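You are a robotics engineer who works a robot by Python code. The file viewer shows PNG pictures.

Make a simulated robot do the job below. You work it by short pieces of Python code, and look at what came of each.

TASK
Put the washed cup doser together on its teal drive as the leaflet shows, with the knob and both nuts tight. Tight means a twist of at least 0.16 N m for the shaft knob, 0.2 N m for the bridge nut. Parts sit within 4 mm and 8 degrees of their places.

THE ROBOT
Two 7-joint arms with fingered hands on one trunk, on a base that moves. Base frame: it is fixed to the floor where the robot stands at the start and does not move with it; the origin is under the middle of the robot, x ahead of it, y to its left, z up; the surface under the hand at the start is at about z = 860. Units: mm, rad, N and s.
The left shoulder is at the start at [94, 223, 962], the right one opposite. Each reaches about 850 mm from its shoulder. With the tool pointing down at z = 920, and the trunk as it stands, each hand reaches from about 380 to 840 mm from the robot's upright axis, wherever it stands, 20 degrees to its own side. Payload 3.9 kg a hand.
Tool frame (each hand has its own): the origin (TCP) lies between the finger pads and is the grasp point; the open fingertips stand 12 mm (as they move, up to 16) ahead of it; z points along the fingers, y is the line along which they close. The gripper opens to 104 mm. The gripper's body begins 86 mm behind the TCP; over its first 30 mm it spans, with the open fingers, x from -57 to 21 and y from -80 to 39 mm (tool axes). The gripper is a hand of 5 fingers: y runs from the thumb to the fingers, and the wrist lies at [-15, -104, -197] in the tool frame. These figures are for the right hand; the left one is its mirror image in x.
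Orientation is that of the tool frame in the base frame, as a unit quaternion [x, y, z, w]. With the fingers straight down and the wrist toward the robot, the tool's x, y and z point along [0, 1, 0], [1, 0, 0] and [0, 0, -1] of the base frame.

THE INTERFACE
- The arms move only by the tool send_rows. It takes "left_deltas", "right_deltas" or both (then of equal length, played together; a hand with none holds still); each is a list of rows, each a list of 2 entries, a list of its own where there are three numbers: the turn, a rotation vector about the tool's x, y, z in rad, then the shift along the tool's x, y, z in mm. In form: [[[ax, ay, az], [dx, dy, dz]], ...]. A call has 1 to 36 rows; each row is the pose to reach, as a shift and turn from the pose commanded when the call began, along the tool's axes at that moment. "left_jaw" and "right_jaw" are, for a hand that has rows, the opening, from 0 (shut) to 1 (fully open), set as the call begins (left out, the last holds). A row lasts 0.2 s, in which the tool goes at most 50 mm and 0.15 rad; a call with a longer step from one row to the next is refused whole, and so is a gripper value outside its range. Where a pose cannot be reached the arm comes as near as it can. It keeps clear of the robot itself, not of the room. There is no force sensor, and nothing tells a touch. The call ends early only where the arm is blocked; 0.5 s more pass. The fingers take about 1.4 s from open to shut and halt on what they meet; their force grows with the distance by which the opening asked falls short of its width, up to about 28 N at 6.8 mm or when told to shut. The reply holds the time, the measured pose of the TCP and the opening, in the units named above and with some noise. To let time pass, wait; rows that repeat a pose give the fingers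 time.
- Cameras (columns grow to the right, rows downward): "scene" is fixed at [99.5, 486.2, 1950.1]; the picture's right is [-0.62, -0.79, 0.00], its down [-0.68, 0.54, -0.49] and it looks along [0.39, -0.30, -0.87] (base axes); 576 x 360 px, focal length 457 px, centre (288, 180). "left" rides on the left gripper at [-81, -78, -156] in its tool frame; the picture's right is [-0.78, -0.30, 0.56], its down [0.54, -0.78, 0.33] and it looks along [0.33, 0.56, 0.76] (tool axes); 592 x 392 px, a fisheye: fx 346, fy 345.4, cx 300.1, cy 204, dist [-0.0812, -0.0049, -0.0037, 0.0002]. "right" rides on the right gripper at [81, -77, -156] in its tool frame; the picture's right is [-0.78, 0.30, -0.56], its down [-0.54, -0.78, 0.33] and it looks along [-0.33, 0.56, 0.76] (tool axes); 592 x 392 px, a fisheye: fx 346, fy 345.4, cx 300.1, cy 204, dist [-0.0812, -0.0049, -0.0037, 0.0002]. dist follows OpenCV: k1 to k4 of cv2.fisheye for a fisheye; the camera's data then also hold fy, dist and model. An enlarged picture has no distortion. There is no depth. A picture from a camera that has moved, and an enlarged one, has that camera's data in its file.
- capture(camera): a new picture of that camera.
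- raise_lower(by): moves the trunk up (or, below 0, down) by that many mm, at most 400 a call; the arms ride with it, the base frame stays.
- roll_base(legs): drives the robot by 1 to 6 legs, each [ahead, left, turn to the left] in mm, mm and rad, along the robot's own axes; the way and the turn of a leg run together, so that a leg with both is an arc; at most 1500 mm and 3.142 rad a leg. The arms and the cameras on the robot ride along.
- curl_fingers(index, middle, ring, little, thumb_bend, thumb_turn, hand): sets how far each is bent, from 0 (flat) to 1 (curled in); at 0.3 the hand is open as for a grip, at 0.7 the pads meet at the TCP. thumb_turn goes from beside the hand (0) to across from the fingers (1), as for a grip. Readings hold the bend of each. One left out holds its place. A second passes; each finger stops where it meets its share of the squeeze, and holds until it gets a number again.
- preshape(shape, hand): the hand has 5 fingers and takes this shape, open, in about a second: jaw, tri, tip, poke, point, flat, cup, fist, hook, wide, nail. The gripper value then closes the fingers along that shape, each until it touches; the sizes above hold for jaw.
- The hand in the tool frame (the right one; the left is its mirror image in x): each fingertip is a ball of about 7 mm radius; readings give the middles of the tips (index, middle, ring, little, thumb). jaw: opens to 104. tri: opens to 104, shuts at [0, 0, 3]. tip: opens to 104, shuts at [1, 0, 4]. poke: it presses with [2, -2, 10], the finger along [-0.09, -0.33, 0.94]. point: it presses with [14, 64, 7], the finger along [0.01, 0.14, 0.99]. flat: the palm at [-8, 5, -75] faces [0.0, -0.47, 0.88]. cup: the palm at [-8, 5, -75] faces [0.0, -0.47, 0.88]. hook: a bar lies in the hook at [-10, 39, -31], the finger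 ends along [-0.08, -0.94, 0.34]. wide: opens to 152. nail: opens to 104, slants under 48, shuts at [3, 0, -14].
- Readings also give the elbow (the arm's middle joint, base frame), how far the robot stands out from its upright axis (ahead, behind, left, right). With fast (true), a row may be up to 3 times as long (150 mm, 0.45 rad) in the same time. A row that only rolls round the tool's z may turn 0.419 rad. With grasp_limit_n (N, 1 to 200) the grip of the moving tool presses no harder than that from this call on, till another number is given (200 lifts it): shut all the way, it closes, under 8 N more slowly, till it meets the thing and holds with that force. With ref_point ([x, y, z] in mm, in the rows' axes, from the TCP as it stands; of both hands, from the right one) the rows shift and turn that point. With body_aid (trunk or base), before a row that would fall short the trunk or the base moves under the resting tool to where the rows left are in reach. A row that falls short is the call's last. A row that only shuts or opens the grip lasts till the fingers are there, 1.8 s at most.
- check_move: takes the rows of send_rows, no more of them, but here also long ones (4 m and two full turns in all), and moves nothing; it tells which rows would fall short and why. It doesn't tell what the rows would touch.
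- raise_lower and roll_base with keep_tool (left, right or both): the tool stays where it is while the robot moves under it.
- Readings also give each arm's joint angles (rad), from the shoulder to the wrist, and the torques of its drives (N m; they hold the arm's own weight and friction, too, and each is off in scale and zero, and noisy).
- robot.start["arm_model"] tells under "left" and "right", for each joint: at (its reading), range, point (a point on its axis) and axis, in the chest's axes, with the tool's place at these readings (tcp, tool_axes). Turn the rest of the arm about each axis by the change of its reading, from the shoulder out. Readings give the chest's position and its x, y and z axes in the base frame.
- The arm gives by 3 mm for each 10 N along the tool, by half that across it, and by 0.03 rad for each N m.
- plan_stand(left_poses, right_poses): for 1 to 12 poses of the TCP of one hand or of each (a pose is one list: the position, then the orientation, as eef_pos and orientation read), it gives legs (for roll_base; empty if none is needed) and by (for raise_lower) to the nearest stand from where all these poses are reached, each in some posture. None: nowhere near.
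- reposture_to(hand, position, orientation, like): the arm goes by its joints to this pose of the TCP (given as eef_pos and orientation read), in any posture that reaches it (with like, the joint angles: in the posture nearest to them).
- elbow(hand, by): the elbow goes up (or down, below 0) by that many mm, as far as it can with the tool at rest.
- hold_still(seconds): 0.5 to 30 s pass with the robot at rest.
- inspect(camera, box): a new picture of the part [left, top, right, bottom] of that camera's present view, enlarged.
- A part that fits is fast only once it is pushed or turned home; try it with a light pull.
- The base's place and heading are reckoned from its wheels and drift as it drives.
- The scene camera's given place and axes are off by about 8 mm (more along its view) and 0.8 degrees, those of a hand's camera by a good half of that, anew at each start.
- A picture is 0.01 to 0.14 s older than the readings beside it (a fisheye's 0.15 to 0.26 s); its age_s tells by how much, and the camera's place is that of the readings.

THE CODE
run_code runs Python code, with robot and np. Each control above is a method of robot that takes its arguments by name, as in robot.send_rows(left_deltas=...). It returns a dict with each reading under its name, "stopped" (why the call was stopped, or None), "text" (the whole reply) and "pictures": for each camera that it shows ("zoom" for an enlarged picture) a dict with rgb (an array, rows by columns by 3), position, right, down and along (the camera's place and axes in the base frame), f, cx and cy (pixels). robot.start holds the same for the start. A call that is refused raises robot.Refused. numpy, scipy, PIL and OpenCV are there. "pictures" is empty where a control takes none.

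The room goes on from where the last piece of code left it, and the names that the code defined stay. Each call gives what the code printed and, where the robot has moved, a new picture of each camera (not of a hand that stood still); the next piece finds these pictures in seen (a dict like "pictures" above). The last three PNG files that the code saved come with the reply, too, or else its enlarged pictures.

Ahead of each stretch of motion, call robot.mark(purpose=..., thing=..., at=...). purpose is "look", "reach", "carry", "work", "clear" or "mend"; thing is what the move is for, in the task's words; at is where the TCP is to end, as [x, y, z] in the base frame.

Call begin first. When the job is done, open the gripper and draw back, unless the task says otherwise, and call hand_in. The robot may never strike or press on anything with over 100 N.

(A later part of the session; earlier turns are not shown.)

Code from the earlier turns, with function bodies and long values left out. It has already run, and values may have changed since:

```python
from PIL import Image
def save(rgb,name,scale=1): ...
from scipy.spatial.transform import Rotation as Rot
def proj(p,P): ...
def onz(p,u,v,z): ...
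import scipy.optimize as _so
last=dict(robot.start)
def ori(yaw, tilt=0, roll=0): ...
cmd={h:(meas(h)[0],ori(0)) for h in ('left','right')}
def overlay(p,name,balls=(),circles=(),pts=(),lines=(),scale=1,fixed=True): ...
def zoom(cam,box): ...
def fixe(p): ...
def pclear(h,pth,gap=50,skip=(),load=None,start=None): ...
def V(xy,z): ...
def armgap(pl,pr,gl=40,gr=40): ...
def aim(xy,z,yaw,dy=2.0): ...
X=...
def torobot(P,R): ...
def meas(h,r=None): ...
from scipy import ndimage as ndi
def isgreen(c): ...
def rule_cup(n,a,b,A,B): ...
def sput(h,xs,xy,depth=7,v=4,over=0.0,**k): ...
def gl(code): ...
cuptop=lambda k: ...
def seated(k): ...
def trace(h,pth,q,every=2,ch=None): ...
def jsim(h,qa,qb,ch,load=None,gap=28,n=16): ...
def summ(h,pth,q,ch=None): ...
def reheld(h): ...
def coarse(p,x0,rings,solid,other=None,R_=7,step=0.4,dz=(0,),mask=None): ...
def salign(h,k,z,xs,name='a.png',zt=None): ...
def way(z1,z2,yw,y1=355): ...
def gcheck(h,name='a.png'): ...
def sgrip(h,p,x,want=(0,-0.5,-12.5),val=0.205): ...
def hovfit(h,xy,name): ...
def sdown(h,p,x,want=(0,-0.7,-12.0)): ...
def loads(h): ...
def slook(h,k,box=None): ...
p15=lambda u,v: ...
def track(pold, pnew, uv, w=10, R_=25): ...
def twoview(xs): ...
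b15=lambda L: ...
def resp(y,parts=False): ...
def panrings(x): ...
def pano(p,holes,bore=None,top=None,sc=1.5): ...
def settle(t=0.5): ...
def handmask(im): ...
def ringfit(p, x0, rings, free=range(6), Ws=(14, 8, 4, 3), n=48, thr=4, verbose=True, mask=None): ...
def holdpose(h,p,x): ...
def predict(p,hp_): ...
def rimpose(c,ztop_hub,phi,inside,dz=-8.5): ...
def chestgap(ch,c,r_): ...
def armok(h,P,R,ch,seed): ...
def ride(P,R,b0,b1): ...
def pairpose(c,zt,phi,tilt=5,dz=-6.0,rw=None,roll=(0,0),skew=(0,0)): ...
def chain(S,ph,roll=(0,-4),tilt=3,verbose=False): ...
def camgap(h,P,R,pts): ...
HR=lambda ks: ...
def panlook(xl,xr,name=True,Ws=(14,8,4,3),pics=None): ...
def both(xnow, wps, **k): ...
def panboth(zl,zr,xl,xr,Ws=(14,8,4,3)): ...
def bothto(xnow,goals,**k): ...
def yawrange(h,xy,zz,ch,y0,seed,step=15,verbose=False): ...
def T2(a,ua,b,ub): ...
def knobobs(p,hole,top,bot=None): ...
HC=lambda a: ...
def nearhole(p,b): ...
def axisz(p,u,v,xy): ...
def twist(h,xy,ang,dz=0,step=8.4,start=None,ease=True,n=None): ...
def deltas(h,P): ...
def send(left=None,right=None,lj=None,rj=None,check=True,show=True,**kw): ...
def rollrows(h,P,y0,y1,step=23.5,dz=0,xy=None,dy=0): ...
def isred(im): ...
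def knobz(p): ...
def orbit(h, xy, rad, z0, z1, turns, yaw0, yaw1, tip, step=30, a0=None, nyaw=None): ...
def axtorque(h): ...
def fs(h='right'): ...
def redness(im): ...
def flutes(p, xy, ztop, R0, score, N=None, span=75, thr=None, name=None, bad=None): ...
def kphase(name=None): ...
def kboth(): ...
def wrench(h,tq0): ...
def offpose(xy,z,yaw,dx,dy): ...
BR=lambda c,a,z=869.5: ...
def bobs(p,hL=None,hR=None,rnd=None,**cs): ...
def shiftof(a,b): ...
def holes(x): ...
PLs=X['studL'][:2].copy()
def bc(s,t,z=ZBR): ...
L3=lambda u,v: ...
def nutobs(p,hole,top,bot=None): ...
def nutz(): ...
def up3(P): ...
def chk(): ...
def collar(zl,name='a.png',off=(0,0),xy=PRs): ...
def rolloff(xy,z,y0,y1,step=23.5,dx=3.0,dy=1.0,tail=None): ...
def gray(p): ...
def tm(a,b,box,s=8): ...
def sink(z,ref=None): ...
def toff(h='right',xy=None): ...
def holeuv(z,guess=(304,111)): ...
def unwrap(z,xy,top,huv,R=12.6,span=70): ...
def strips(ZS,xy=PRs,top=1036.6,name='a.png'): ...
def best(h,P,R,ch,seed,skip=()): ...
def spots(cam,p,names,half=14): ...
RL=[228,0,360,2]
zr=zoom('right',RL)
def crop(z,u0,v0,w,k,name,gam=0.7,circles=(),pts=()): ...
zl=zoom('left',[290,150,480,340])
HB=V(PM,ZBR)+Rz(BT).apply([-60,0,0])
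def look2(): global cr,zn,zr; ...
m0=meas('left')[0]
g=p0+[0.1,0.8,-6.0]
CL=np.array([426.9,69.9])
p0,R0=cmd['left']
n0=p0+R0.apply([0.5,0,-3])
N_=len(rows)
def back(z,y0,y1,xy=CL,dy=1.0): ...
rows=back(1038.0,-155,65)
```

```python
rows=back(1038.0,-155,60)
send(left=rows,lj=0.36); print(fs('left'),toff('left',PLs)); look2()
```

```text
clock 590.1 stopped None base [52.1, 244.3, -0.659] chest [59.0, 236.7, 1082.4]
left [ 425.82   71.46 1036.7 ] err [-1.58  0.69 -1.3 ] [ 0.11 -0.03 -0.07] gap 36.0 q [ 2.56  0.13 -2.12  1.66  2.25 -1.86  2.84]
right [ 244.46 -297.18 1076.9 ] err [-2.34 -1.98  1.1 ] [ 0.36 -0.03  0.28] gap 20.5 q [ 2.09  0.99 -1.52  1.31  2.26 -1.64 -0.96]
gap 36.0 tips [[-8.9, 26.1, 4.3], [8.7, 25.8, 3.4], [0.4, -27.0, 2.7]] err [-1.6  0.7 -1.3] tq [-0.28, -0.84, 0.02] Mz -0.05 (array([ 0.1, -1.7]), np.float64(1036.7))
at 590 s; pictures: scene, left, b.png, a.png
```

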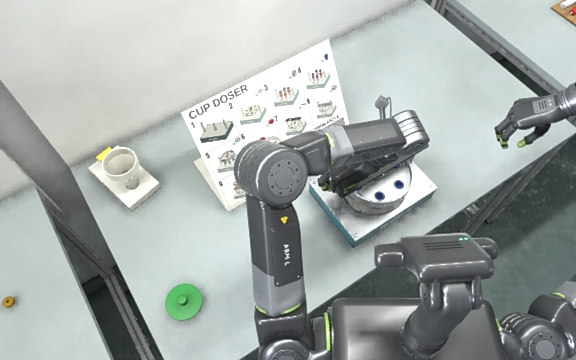

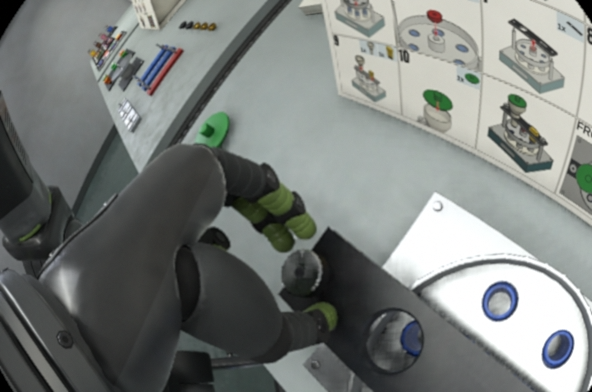

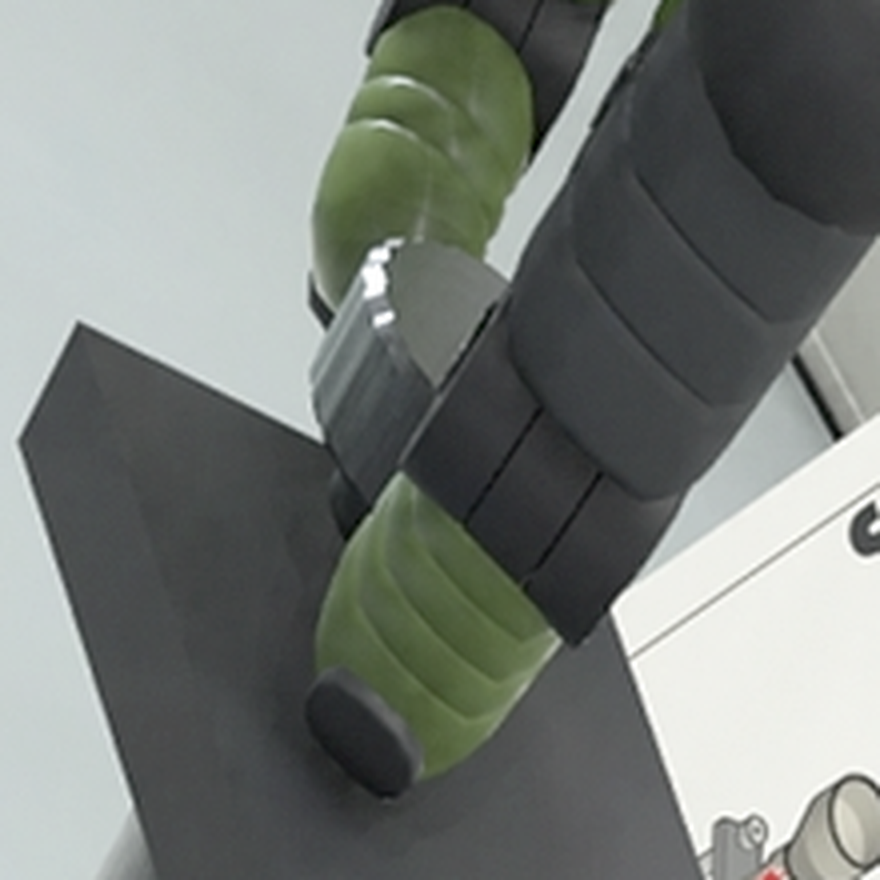

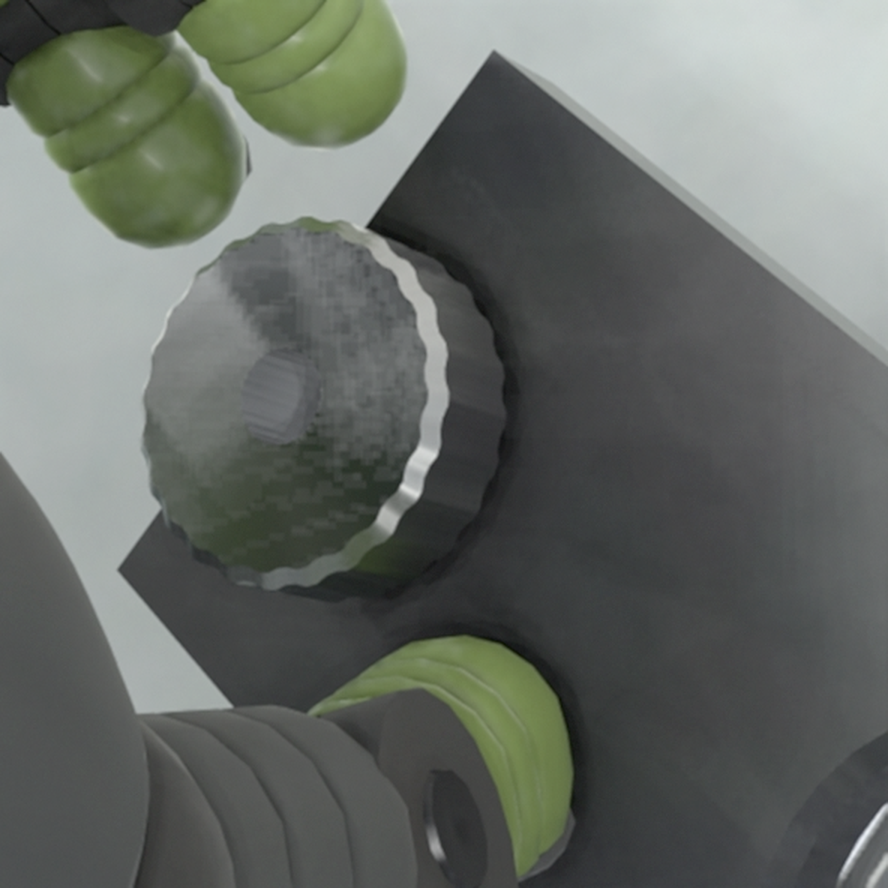

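```python
zl=zoom('left',[265,200,465,400]); overlay(zl,'c.png',circles=[(HB,18.3),(V(PLs,1041),3.3),(V(PLs,1040),12.8)],pts=[bc(-1,-1),bc(-1,1),X['sFL']],scale=1.5)
cr=crop(zr,180,50,220,4,'b.png',circles=[(V(PLs,1040),12.8),(V(PLs,1031.4),12.8)],pts=[bc(-1,-1),bc(-1,1)])
```

```text
Traceback (most recent call last):
  File "code416", line 1, in <module>
    zl=zoom('left',[265,200,465,400]); overlay(zl,'c.png',circles=[(HB,18.3),(V(PLs,1041),3.3),(V(PLs,1040),12.8)],pts=[bc(-1,-1),bc(-1,1),X['sFL']],scale=1.5)
  File "code33", line 13, in zoom
    p=robot.inspect(camera=cam,box=[int(round(b)) for b in box])['pictures']['zoom']; p['cam']=cam
      ~~~~~~~~~~~~~^^^^^^^^^^^^^^^^^^^^^^^^^^^^^^^^^^^^^^^^^^^^^
Refused: 400 is not a number from 0 to 392
at 590 s; pictures: none, as the robot has not moved
```

```python
zl=zoom('left',[265,210,445,390]); overlay(zl,'c.png',circles=[(HB,18.3),(V(PLs,1041),3.3),(V(PLs,1040),12.8)],pts=[bc(-1,-1),bc(-1,1),X['sFL']],scale=1.5)
cr=crop(zr,180,50,220,4,'b.png',circles=[(V(PLs,1040),12.8),(V(PLs,1031.4),12.8)],pts=[bc(-1,-1),bc(-1,1)])
```

```text
at 590 s; pictures: c.png, b.png
```

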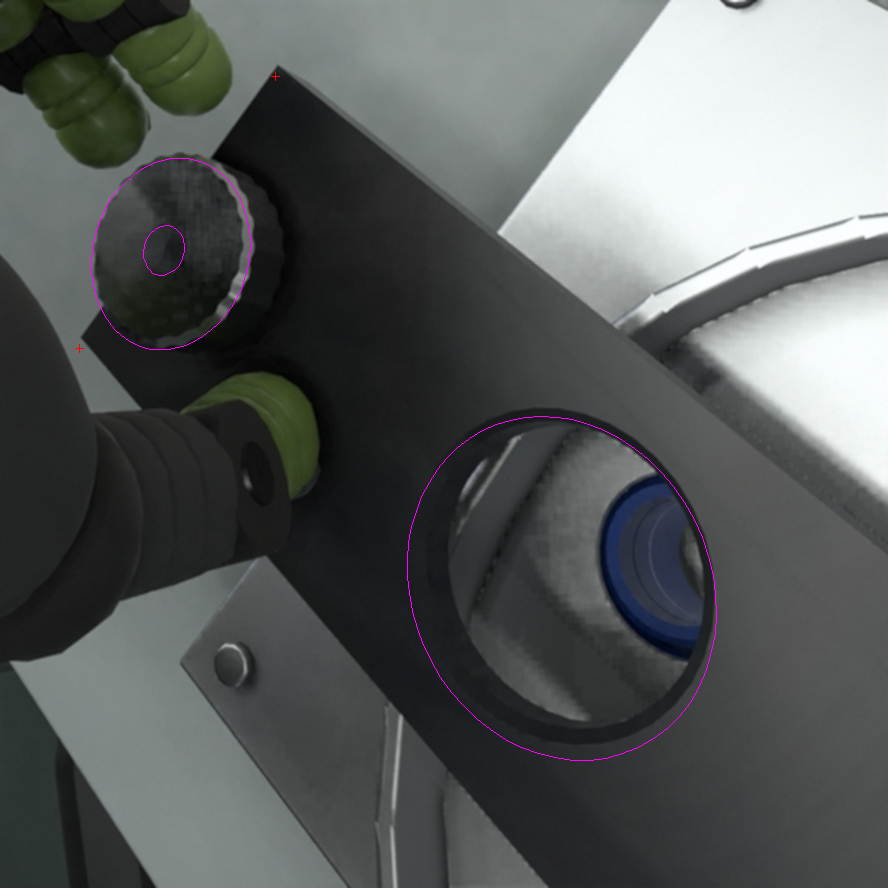

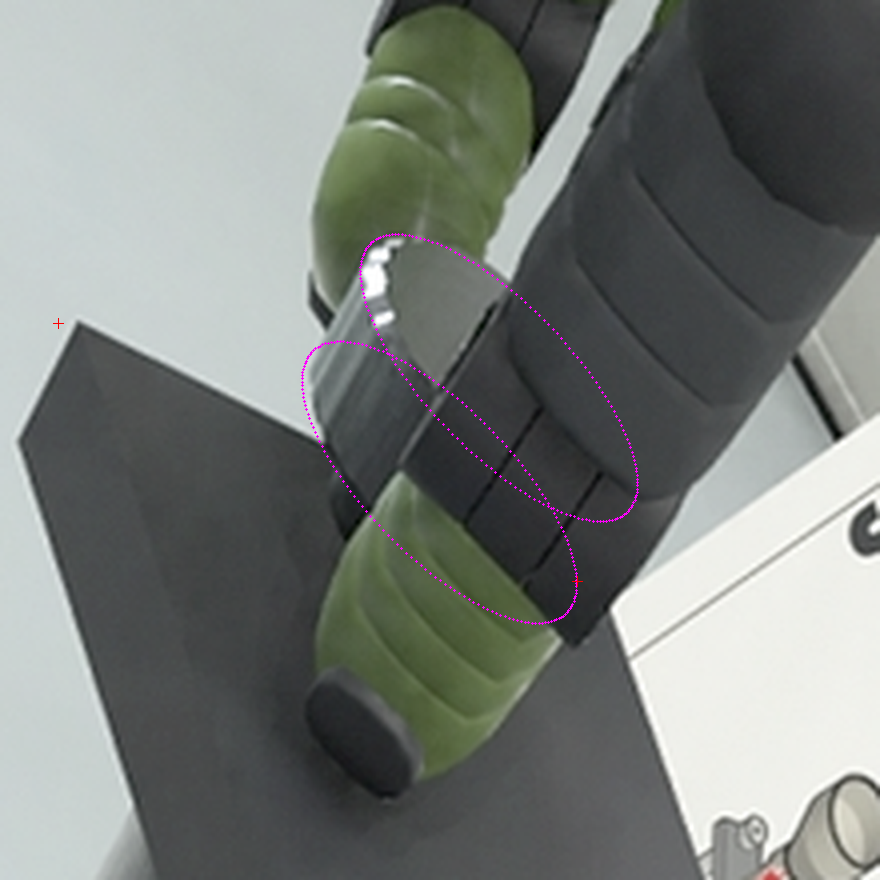

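```python
ZR=[]
def stroke(z,y0=60,y1=-160,dz=-0.5):
    g=aim(CL,z,y0,1.0); rows=[g]*3+rollrows('left',V(CL,z),y0,y1,dz=dz,dy=1.0)
    send(left=rows,lj=0.165,grasp_limit_n=10,show=False); print(fs('left'),toff('left',PLs)); ZR.append(zoom('right',RL))
def rback(z,y0=-160,y1=60):
    send(left=back(z,y0,y1),lj=0.36,show=False)
def showR(n=3):
    save(np.hstack([np.array(Image.fromarray((255*(z['rgb'][110:240,180:350]/255.)**0.7).astype(np.uint8)).resize((510,390),Image.LANCZOS)) for z in ZR[-n:]]),'b.png',1)
stroke(1038.3); rback(1038.0); stroke(1037.8); showR(2)
```

```text
gap 18.8 tips [[-7.9, 16.4, 4.1], [8.7, 15.2, 3.4], [-0.7, -16.9, 3.4]] err [-0.8  0.2 -1.4] tq [1.45, 0.45, -0.02] Mz -0.2 (array([-0.3,  0.1]), np.float64(1036.4))
gap 20.2 tips [[-7.0, 16.0, 3.1], [8.6, 14.5, 3.3], [-0.4, -18.6, 2.9]] err [-1.4  0.9 -0.3] tq [1.29, 0.37, 0.08] Mz -0.08 (array([ 0.5, -0.2]), np.float64(1037.0))
at 602 s; pictures: scene, left, b.png
```

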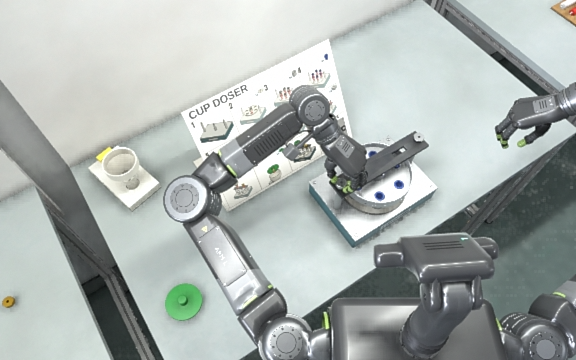

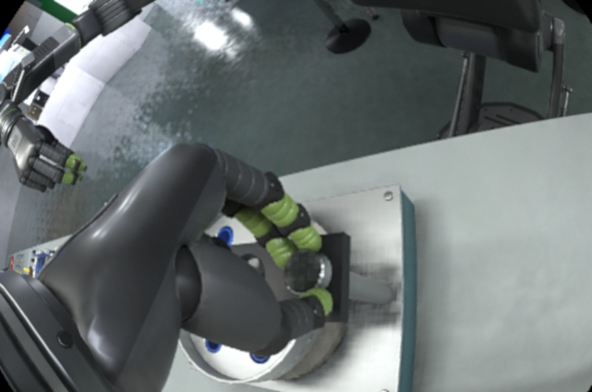

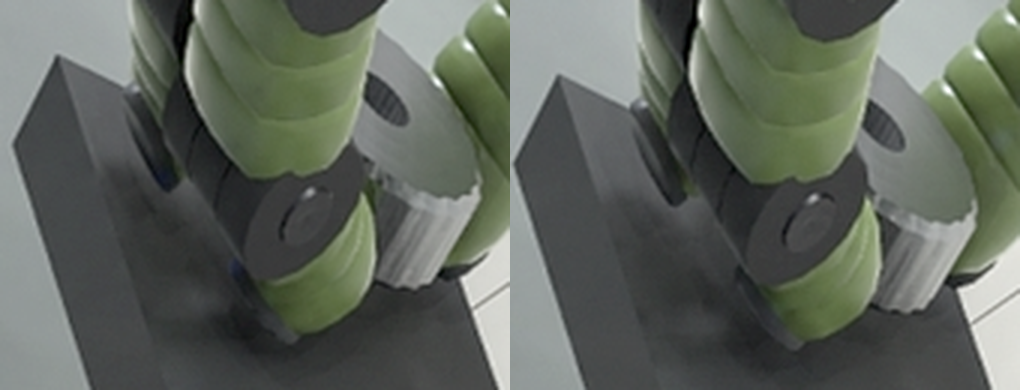

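```python
def sinkR(z,ref):
    a=gray(ref); b=gray(z)
    h,c1=tm(a,b,(310,168,338,200),s=14); s_,c2=tm(a,b,(182,122,215,170),s=14); d=h-s_
    return round(float((d@[-0.497,0.868])/3.55),2),d.round(2).tolist(),round(float(c1),2),round(float(c2),2)
rback(1037.3); stroke(1037.2); rback(1036.8); stroke(1036.8); showR(3)
for z in ZR: print(sinkR(z,ZR[0]))
```

```text
gap 19.9 tips [[-8.5, 15.1, 3.1], [8.6, 15.3, 3.2], [0.6, -19.6, 3.3]] err [-1.3  1.   0.7] tq [0.99, 0.94, -0.02] Mz -0.07 (array([ 0.6, -0.1]), np.float64(1037.4))
gap 19.7 tips [[-8.6, 15.0, 2.6], [9.4, 14.1, 2.9], [0.4, -19.4, 2.8]] err [-1.2 -0.3  0.5] tq [0.89, 0.58, 0.03] Mz -0.04 (array([-0.7, -0.5]), np.float64(1036.8))
(0.0, [-0.03, -0.01], 1.0, 1.0)
(0.72, [-1.91, 1.87], 0.88, 1.0)
(1.19, [-2.66, 3.34], 0.88, 0.99)
(1.79, [-3.33, 5.43], 0.88, 1.0)
at 618 s; pictures: scene, b.png
```

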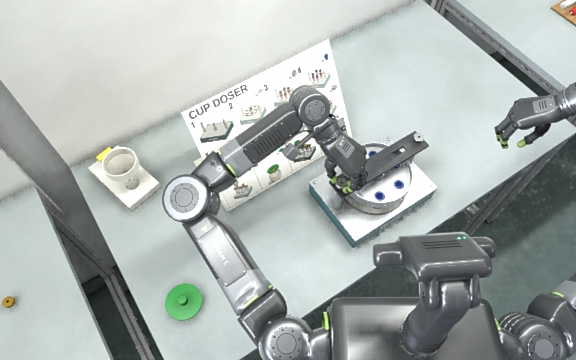

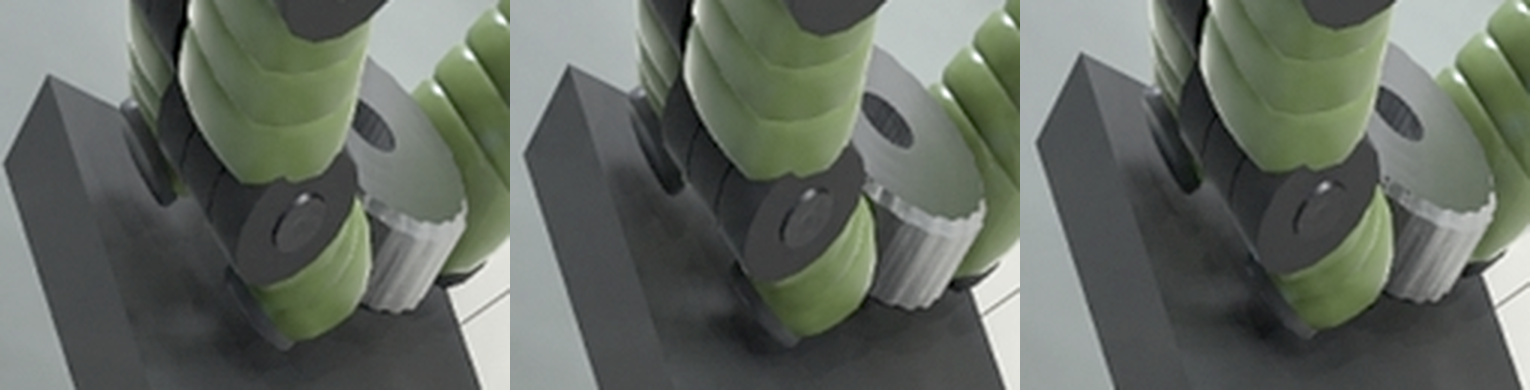

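```python
rback(1036.2); stroke(1036.2,dz=-0.4); showR(3)
for z in ZR[-3:]: print(sinkR(z,ZR[-2]))
```

```text
gap 20.5 tips [[-9.2, 16.1, 2.7], [8.5, 15.3, 2.4], [-0.9, -17.5, 3.4]] err [-0.3  0.3  0.6] tq [0.78, 1.08, -0.09] Mz -0.1 (array([-0.4,  0.6]), np.float64(1036.4))
(-0.51, [0.75, -1.66], 0.95, 1.0)
(0.0, [-0.04, -0.01], 1.0, 1.0)
(0.6, [-1.5, 1.58], 0.87, 1.0)
at 627 s; pictures: scene, b.png
```

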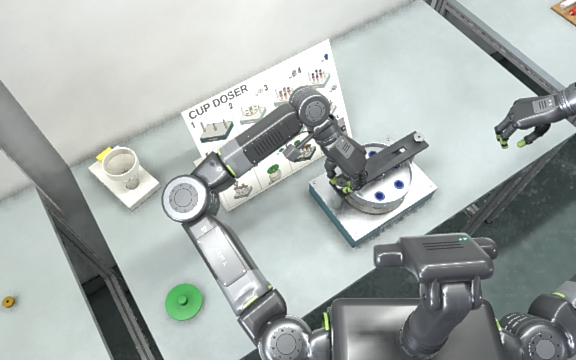

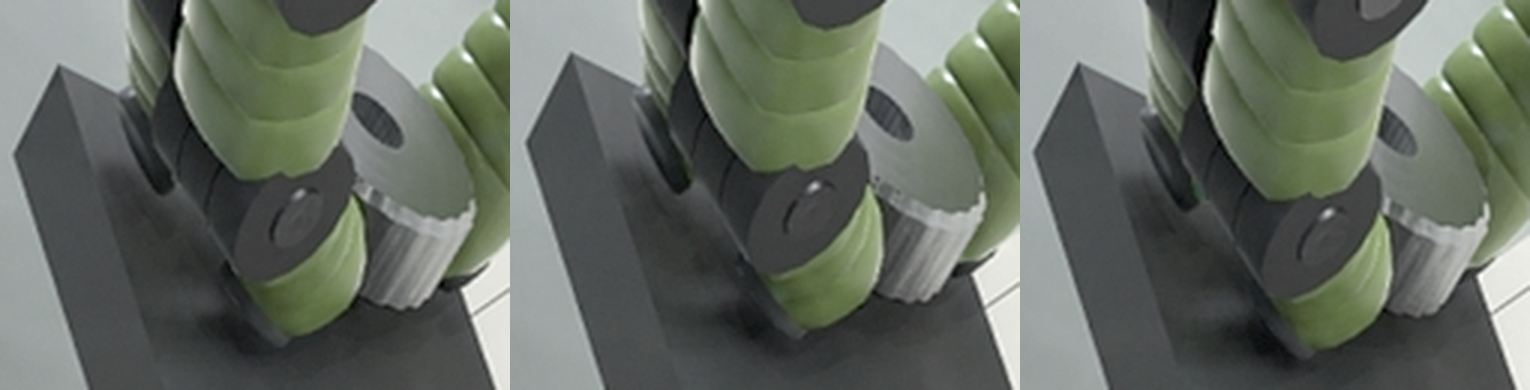

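```python
rback(1035.8)
g=aim(CL,1036.0,60,1.0); rows=[g]*3+rolloff(CL,1036.0,60,-30,step=20,dx=0,dy=1.0,tail=[0.4,0.2])
send(left=rows,lj=0.165,grasp_limit_n=10,show=False); print(fs('left'),toff('left',PLs))
LN=[270,235,345,310]
ZN=[zoom('left',LN)]; ZR=[zoom('right',RL)]
send(left=twist('left',CL,-7,n=3)+[],show=False); print(fs('left'),toff('left',PLs))
ZN.append(zoom('left',LN)); ZR.append(zoom('right',RL))
save(np.hstack([255*(z['rgb']/255.)**0.7 for z in ZN]),'a.png',1); showR(2)
```

```text
gap 20.7 tips [[-8.2, 15.1, 3.4], [9.3, 14.6, 2.4], [-1.3, -19.5, 3.5]] err [-1.9 -0.6 -0.2] tq [-2.22, -0.15, -0.03] Mz -0.22 (array([ 0.6, -1.5]), np.float64(1035.8))
gap 19.8 tips [[-8.2, 15.1, 3.4], [9.3, 14.6, 2.4], [0.3, -19.1, 3.0]] err [-3.  -0.4  0.1] tq [-1.96, -0.14, -0.02] Mz -0.14 (array([ 1.1, -0.5]), np.float64(1036.1))
at 635 s; pictures: scene, left, a.png, b.png
```

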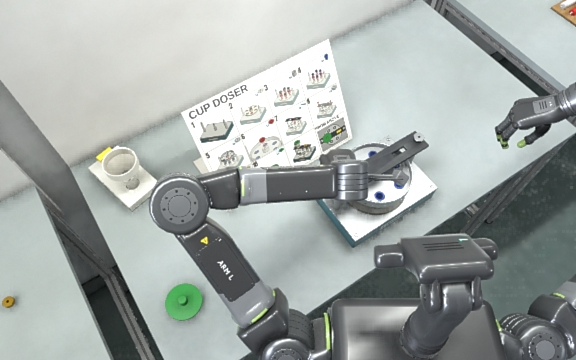

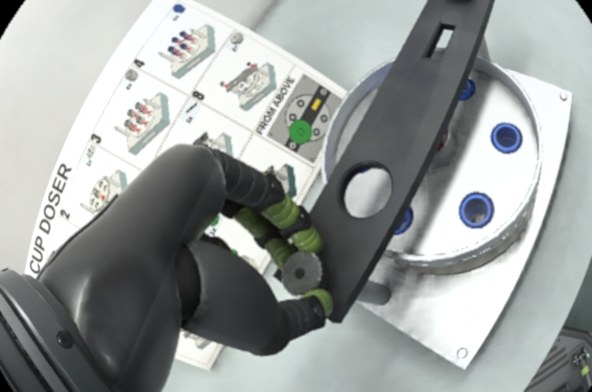

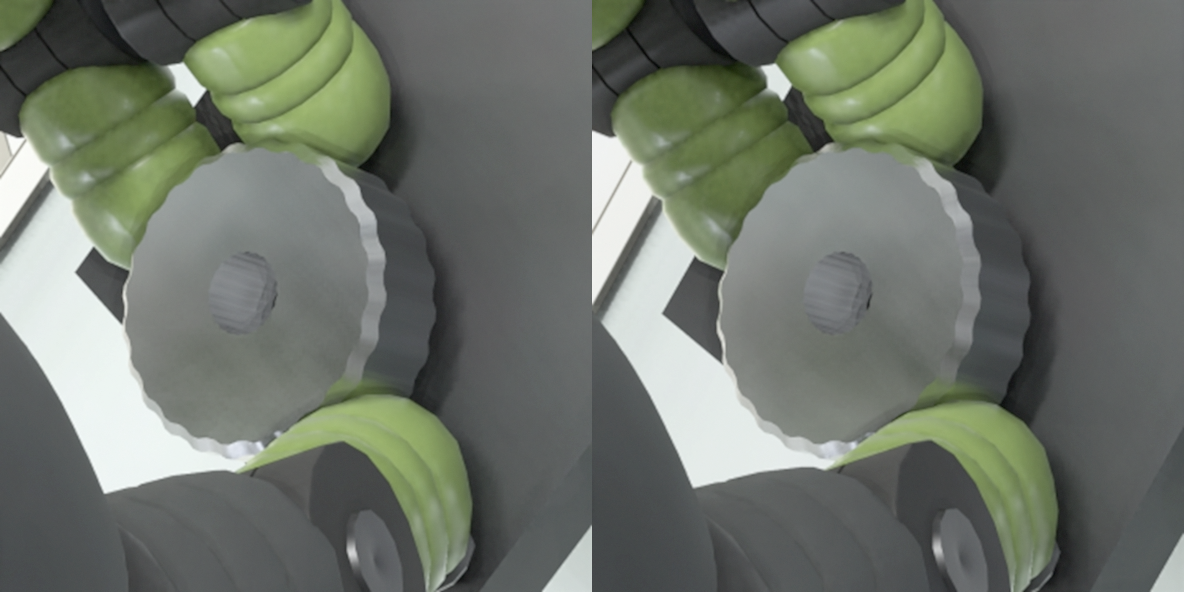

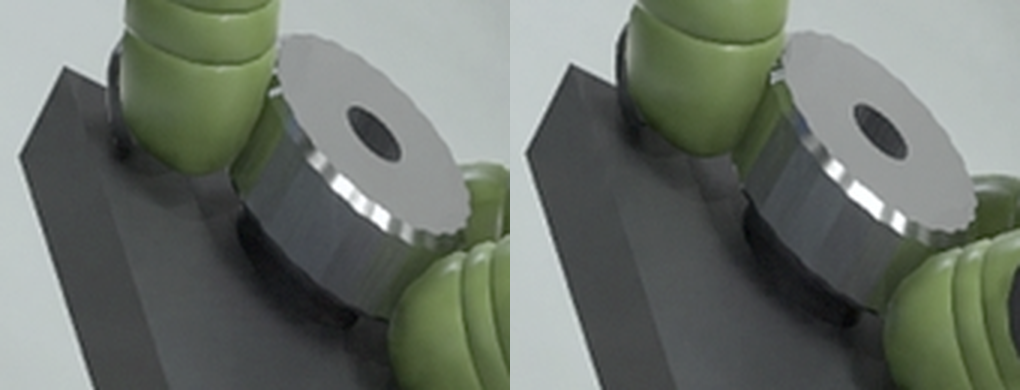

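```python
def holeC(z,guess,top):
    q=fixe(z); g=ndi.gaussian_filter(z['rgb'].astype(float),(1.2,1.2,0)); c=onz(q,*guess,top)[:2]
    for it in range(3):
        pts=[]; rr=np.arange(2.3,4.4,0.04)
        for a in np.radians(np.arange(0,360,6)):
            P=np.c_[c[0]+rr*np.cos(a),c[1]+rr*np.sin(a),0*rr+top]; uv=proj(q,P)
            v=np.stack([ndi.map_coordinates(g[...,k],[uv[:,1],uv[:,0]],order=1) for k in range(3)],1); gr=np.linalg.norm(np.gradient(v,axis=0),axis=1); pts.append(P[gr.argmax(),:2])
        pts=np.array(pts); c=_so.least_squares(lambda x:np.linalg.norm(pts-x,axis=1)-3.3,c,loss='cauchy',f_scale=0.1).x
    return c
def phase(z,guess=(243,293),top=1037.5,span=(-38,42),N=24):
    q=fixe(z); c=holeC(z,guess,top); g=ndi.gaussian_filter(z['rgb'].astype(float).mean(2),1.0); d=q['position'][:2]-c; a0=np.arctan2(d[1],d[0])
    A=a0+np.radians(np.arange(*span,0.5)); rr=np.arange(11.6,13.9,0.02); r_=[]
    for a in A:
        P=np.c_[c[0]+rr*np.cos(a),c[1]+rr*np.sin(a),0*rr+top-1]; uv=proj(q,P); v=ndi.map_coordinates(g,[uv[:,1],uv[:,0]],order=1); r_.append(rr[(-np.gradient(ndi.gaussian_filter1d(v,3))).argmax()])
    r_=np.array(r_); t=A-a0; M=np.c_[np.ones_like(t),t,t*t,np.cos(N*A),np.sin(N*A)]
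    x=_so.least_squares(lambda x:M@x-r_,np.r_[12.6,0,0,0,0],loss='soft_l1',f_scale=0.08).x
    return dict(ph=round(float(np.degrees(np.arctan2(x[4],x[3]))/N%(360/N)),2),amp=round(float(np.hypot(x[3],x[4])),2),res=round(float(np.median(np.abs(M@x-r_))),3),c=(c-PLs).round(2).tolist(),yaw=round(float(np.degrees(np.arctan2(*z['Rt'].apply([0,1,0])[[1,0]]))),1))
for z in ZN: print(phase(z))
```

```text
{'ph': 14.04, 'amp': 0.16, 'res': 0.13, 'c': [0.76, -1.64], 'yaw': -30.6}
{'ph': 6.08, 'amp': 0.16, 'res': 0.097, 'c': [0.19, -0.8], 'yaw': -37.4}
at 635 s; pictures: none, as the robot has not moved
```

```python
send(left=rolloff(CL,1035.8,-37,-95,step=18,dx=0,dy=1.0,tail=[0.4,0.2]),show=False); print(fs('left'),toff('left',PLs))
ZN=[zoom('left',LN)]; ZR=[zoom('right',RL)]
send(left=twist('left',CL,-7,n=3)+[],show=False); print(fs('left'),toff('left',PLs))
ZN.append(zoom('left',LN)); ZR.append(zoom('right',RL))
save(np.hstack([255*(z['rgb']/255.)**0.7 for z in ZN]),'a.png',1); showR(2)
for z in ZN: print(phase(z))
```

```text
gap 19.8 tips [[-8.3, 14.7, 3.1], [9.3, 14.6, 2.4], [-0.2, -17.9, 3.0]] err [-1.2  0.7 -2. ] tq [-0.96, 1.42, -0.17] Mz -0.19 (array([-0.7, -0.4]), np.float64(1033.8))
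gap 21.3 tips [[-7.8, 14.5, 2.7], [8.3, 15.5, 3.2], [1.0, -18.0, 2.3]] err [-1.1  0.4 -2.2] tq [-0.72, 1.46, -0.17] Mz -0.19 (array([-0.8, -0.5]), np.float64(1033.6))
{'ph': 9.84, 'amp': 0.15, 'res': 0.039, 'c': [-0.24, 0.3], 'yaw': -95.0}
{'ph': 0.76, 'amp': 0.17, 'res': 0.043, 'c': [-0.61, -0.01], 'yaw': -102.2}
at 638 s; pictures: scene, left, a.png, b.png
```

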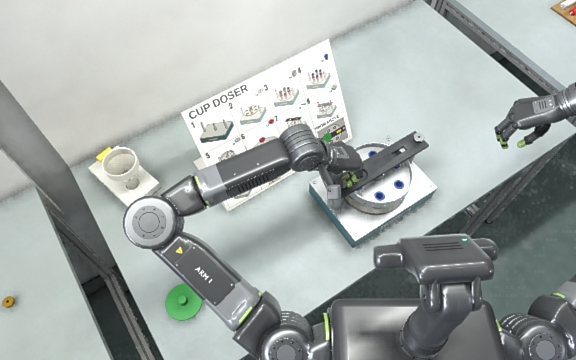

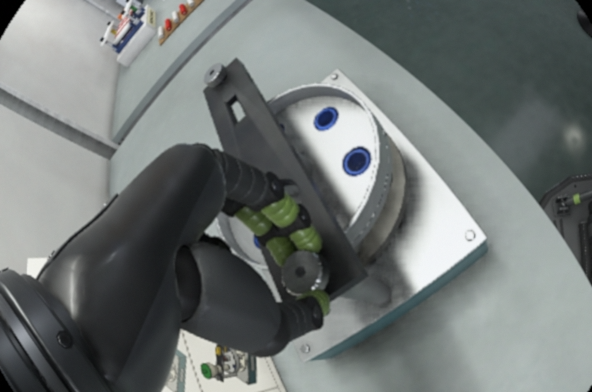

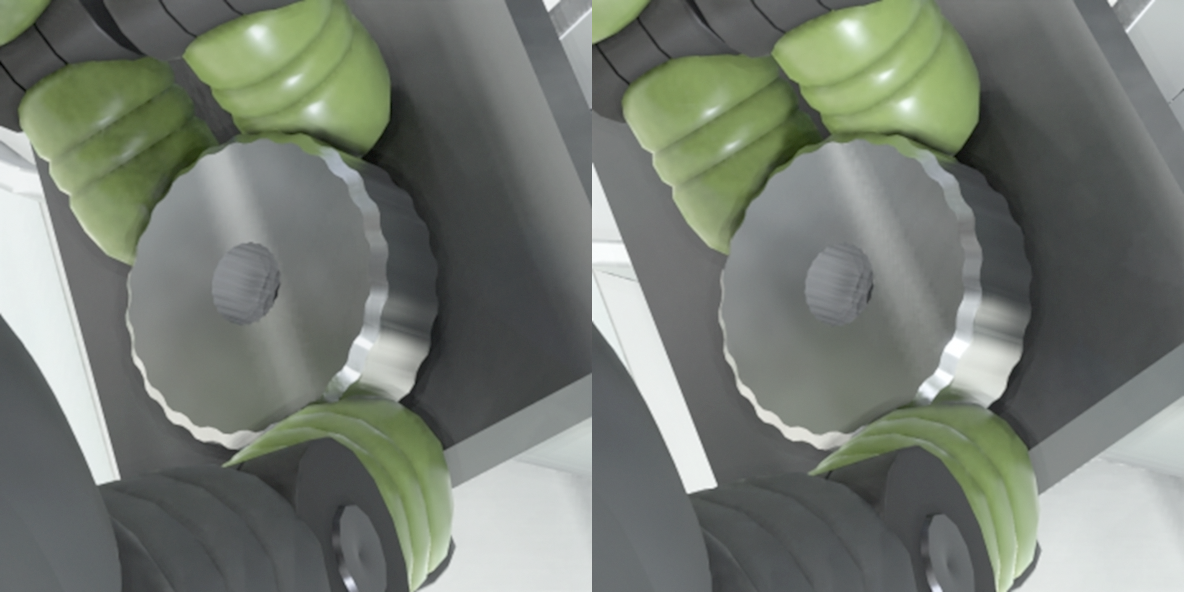

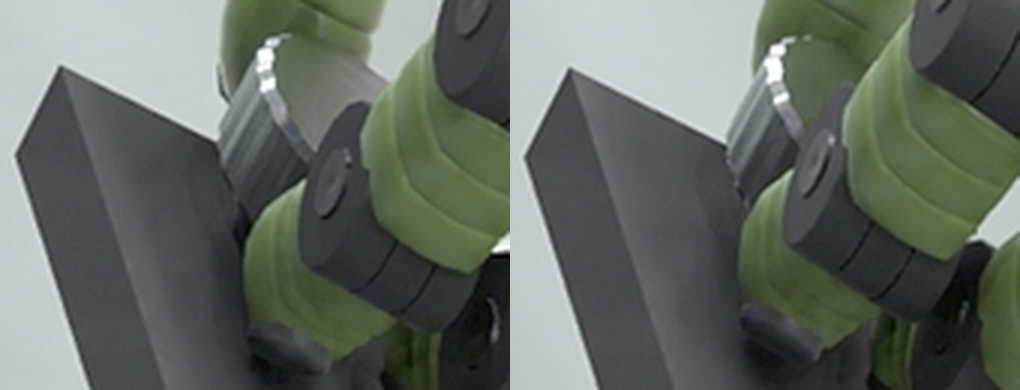

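```python
send(left=rolloff(CL,1036.4,-102,-154,step=18,dx=0,dy=1.0,tail=[0.4,0.2]),show=False); print(fs('left'),toff('left',PLs))
ZN=[zoom('left',LN)]; ZR=[zoom('right',RL)]
send(left=twist('left',CL,-7,n=3)+[],show=False); print(fs('left'),toff('left',PLs))
ZN.append(zoom('left',LN)); ZR.append(zoom('right',RL))
save(np.hstack([255*(z['rgb']/255.)**0.7 for z in ZN]),'a.png',1); showR(2)
for z in ZN: print(phase(z))
```

```text
gap 20.3 tips [[-8.2, 16.3, 3.1], [7.9, 15.9, 4.2], [0.2, -18.7, 3.1]] err [-0.2  0.4 -0.6] tq [1.17, 0.69, 0.04] Mz -0.08 (array([-0.6,  0.7]), np.float64(1035.8))
gap 19.3 tips [[-9.2, 14.5, 4.7], [8.9, 14.7, 3.5], [0.2, -18.7, 3.1]] err [-1.5 -0.  -0.9] tq [1.02, 0.97, -0.08] Mz -0.13 (array([-0.3, -0.6]), np.float64(1035.5))
{'ph': 10.98, 'amp': 0.14, 'res': 0.056, 'c': [0.34, -1.16], 'yaw': -153.9}
{'ph': 5.58, 'amp': 0.15, 'res': 0.104, 'c': [-0.57, -0.9], 'yaw': -160.9}
at 640 s; pictures: scene, left, a.png, b.png
```

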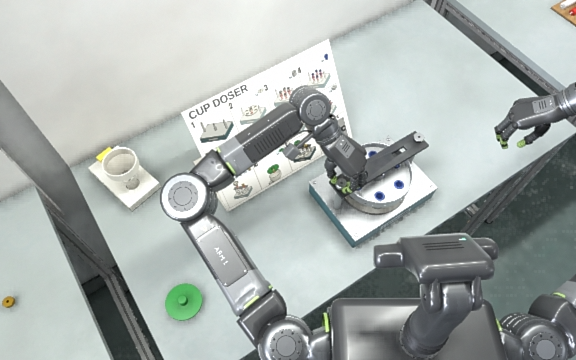

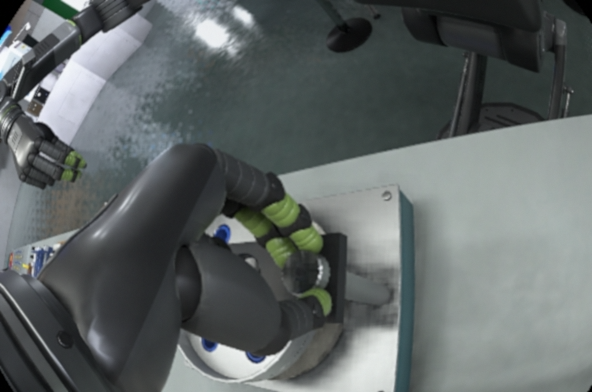

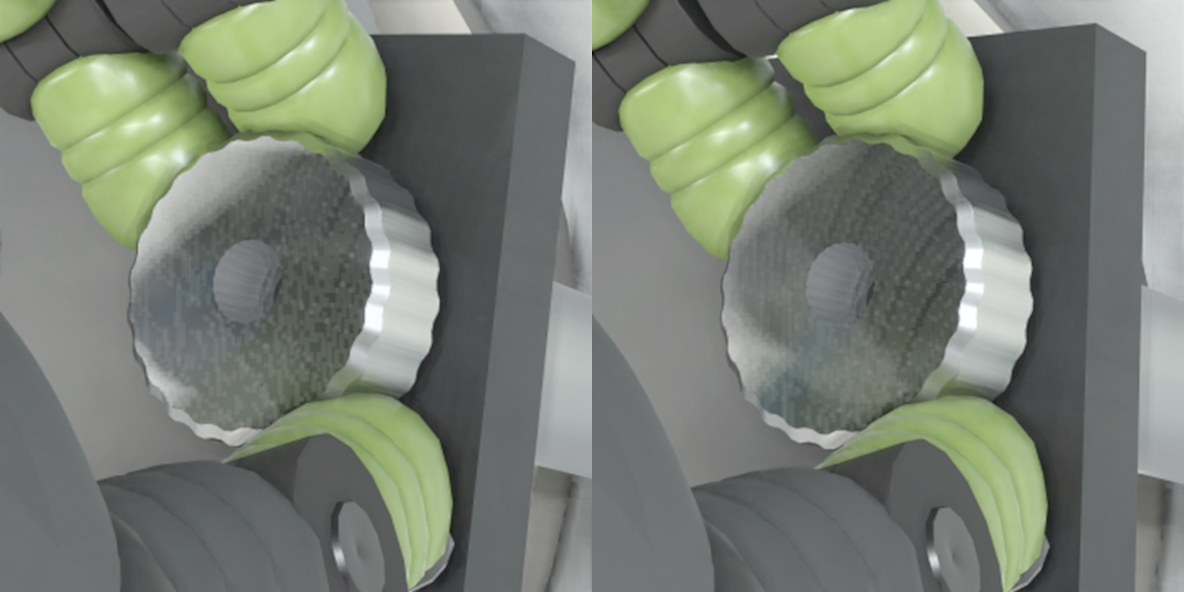

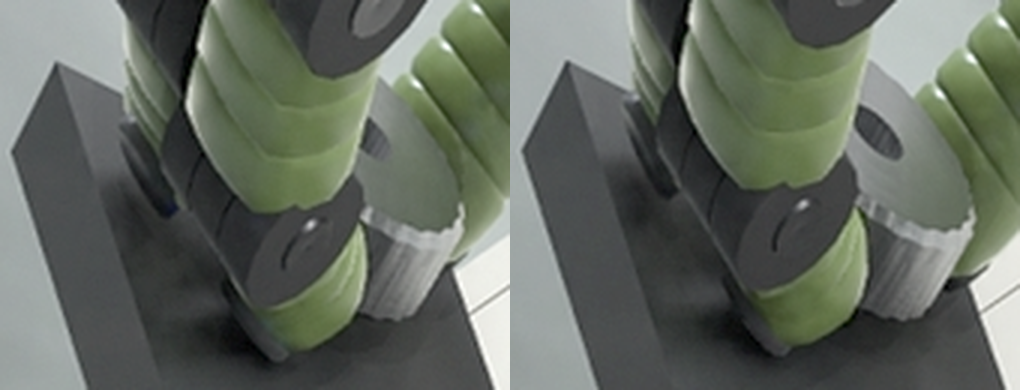

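```python
rback(1035.8,-161)
g=aim(CL,1035.8,60,1.0); rows=[g]*3+rolloff(CL,1035.8,60,-30,step=20,dx=0,dy=1.0,tail=[0.4,0.2])
send(left=rows,lj=0.165,grasp_limit_n=10,show=False); print(fs('left'),toff('left',PLs))
ZN=[zoom('left',LN)]; ZR=[zoom('right',RL)]
send(left=twist('left',CL,-7,n=3)+[],show=False); print(fs('left'),toff('left',PLs))
ZN.append(zoom('left',LN)); ZR.append(zoom('right',RL))
save(np.hstack([255*(z['rgb']/255.)**0.7 for z in ZN]),'a.png',1); showR(2)
for z in ZN: print(phase(z,top=1036.7))
```

```text
gap 18.8 tips [[-8.8, 16.2, 3.8], [9.3, 14.4, 4.2], [-1.0, -17.9, 2.8]] err [-1.7  0.1 -0.8] tq [-1.32, 0.68, -0.03] Mz -0.28 (array([-0.1, -1.3]), np.float64(1035.0))
gap 19.7 tips [[-9.3, 14.4, 4.5], [9.1, 14.4, 2.4], [-0.7, -19.3, 3.4]] err [-1.6 -0.2 -1. ] tq [-1.7, 0.66, -0.09] Mz -0.35 (array([ 0.1, -1.5]), np.float64(1034.8))
{'ph': 10.75, 'amp': 0.2, 'res': 0.032, 'c': [-0.02, -0.81], 'yaw': -30.0}
{'ph': 5.24, 'amp': 0.18, 'res': 0.05, 'c': [0.61, -0.53], 'yaw': -36.7}
at 649 s; pictures: scene, left, a.png, b.png
```

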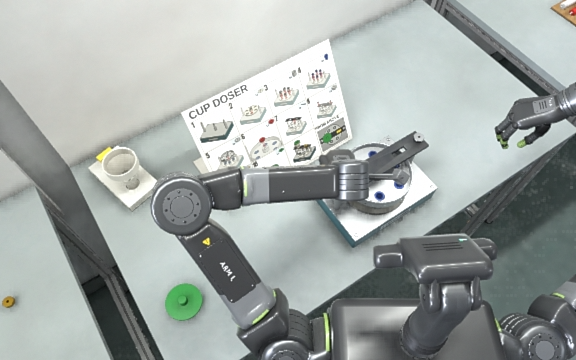

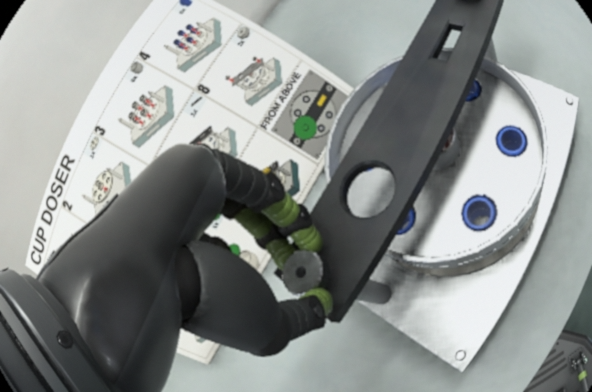

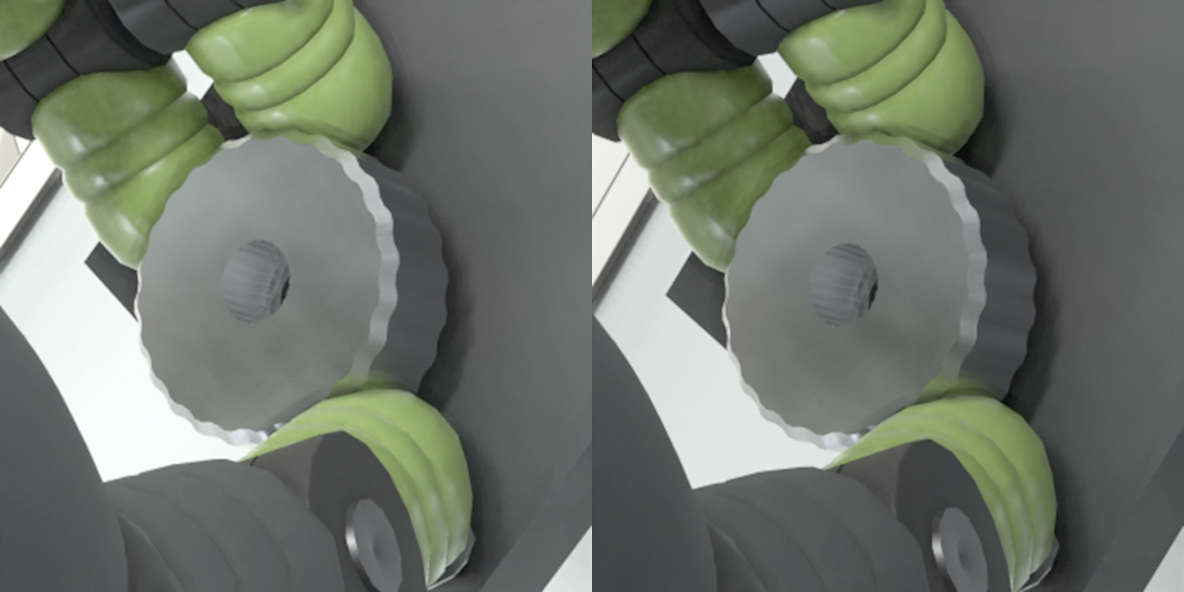

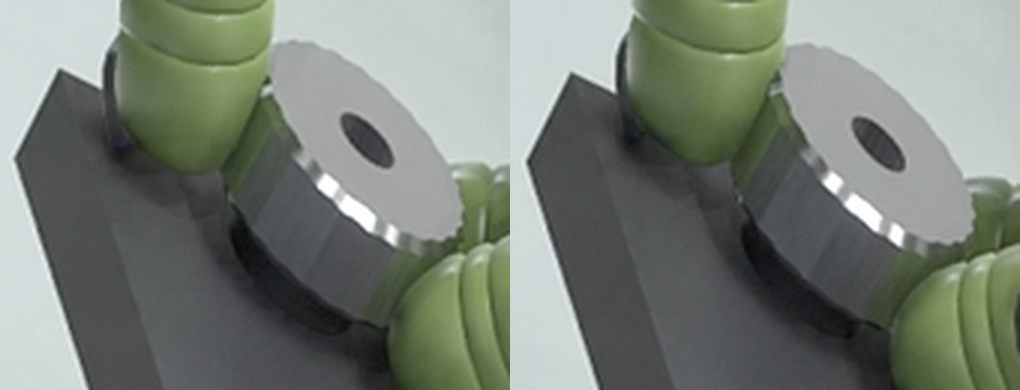

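```python
def tstep(a,dx=0,dz=0,**k):
    rows=twist('left',CL,a,dz=dz,n=4); rows=[(p+R.apply([dx*(i+1)/4,0,0]),R) for i,(p,R) in enumerate(rows)]
    send(left=rows,show=False,**k); ZN.append(zoom('left',LN)); ZR.append(zoom('right',RL)); print(fs('left'),toff('left',PLs)); print('   ',phase(ZN[-1],top=1036.7))
tstep(-10,dx=0.8,dz=0.5,lj=0.11,grasp_limit_n=15)
save(np.hstack([255*(z['rgb']/255.)**0.7 for z in ZN[-2:]]),'a.png',1); showR(3)
```

```text
gap 18.5 tips [[-8.3, 15.5, 3.7], [9.1, 12.7, 3.7], [3.8, -17.3, 1.4]] err [-1.1  1.7 -2.2] tq [-1.25, 0.97, -0.04] Mz -0.28 (array([-2.5, -0.4]), np.float64(1034.1))
    {'ph': 8.72, 'amp': 0.16, 'res': 0.309, 'c': [0.89, 1.12], 'yaw': -46.9}
at 650 s; pictures: scene, left, a.png, b.png
```

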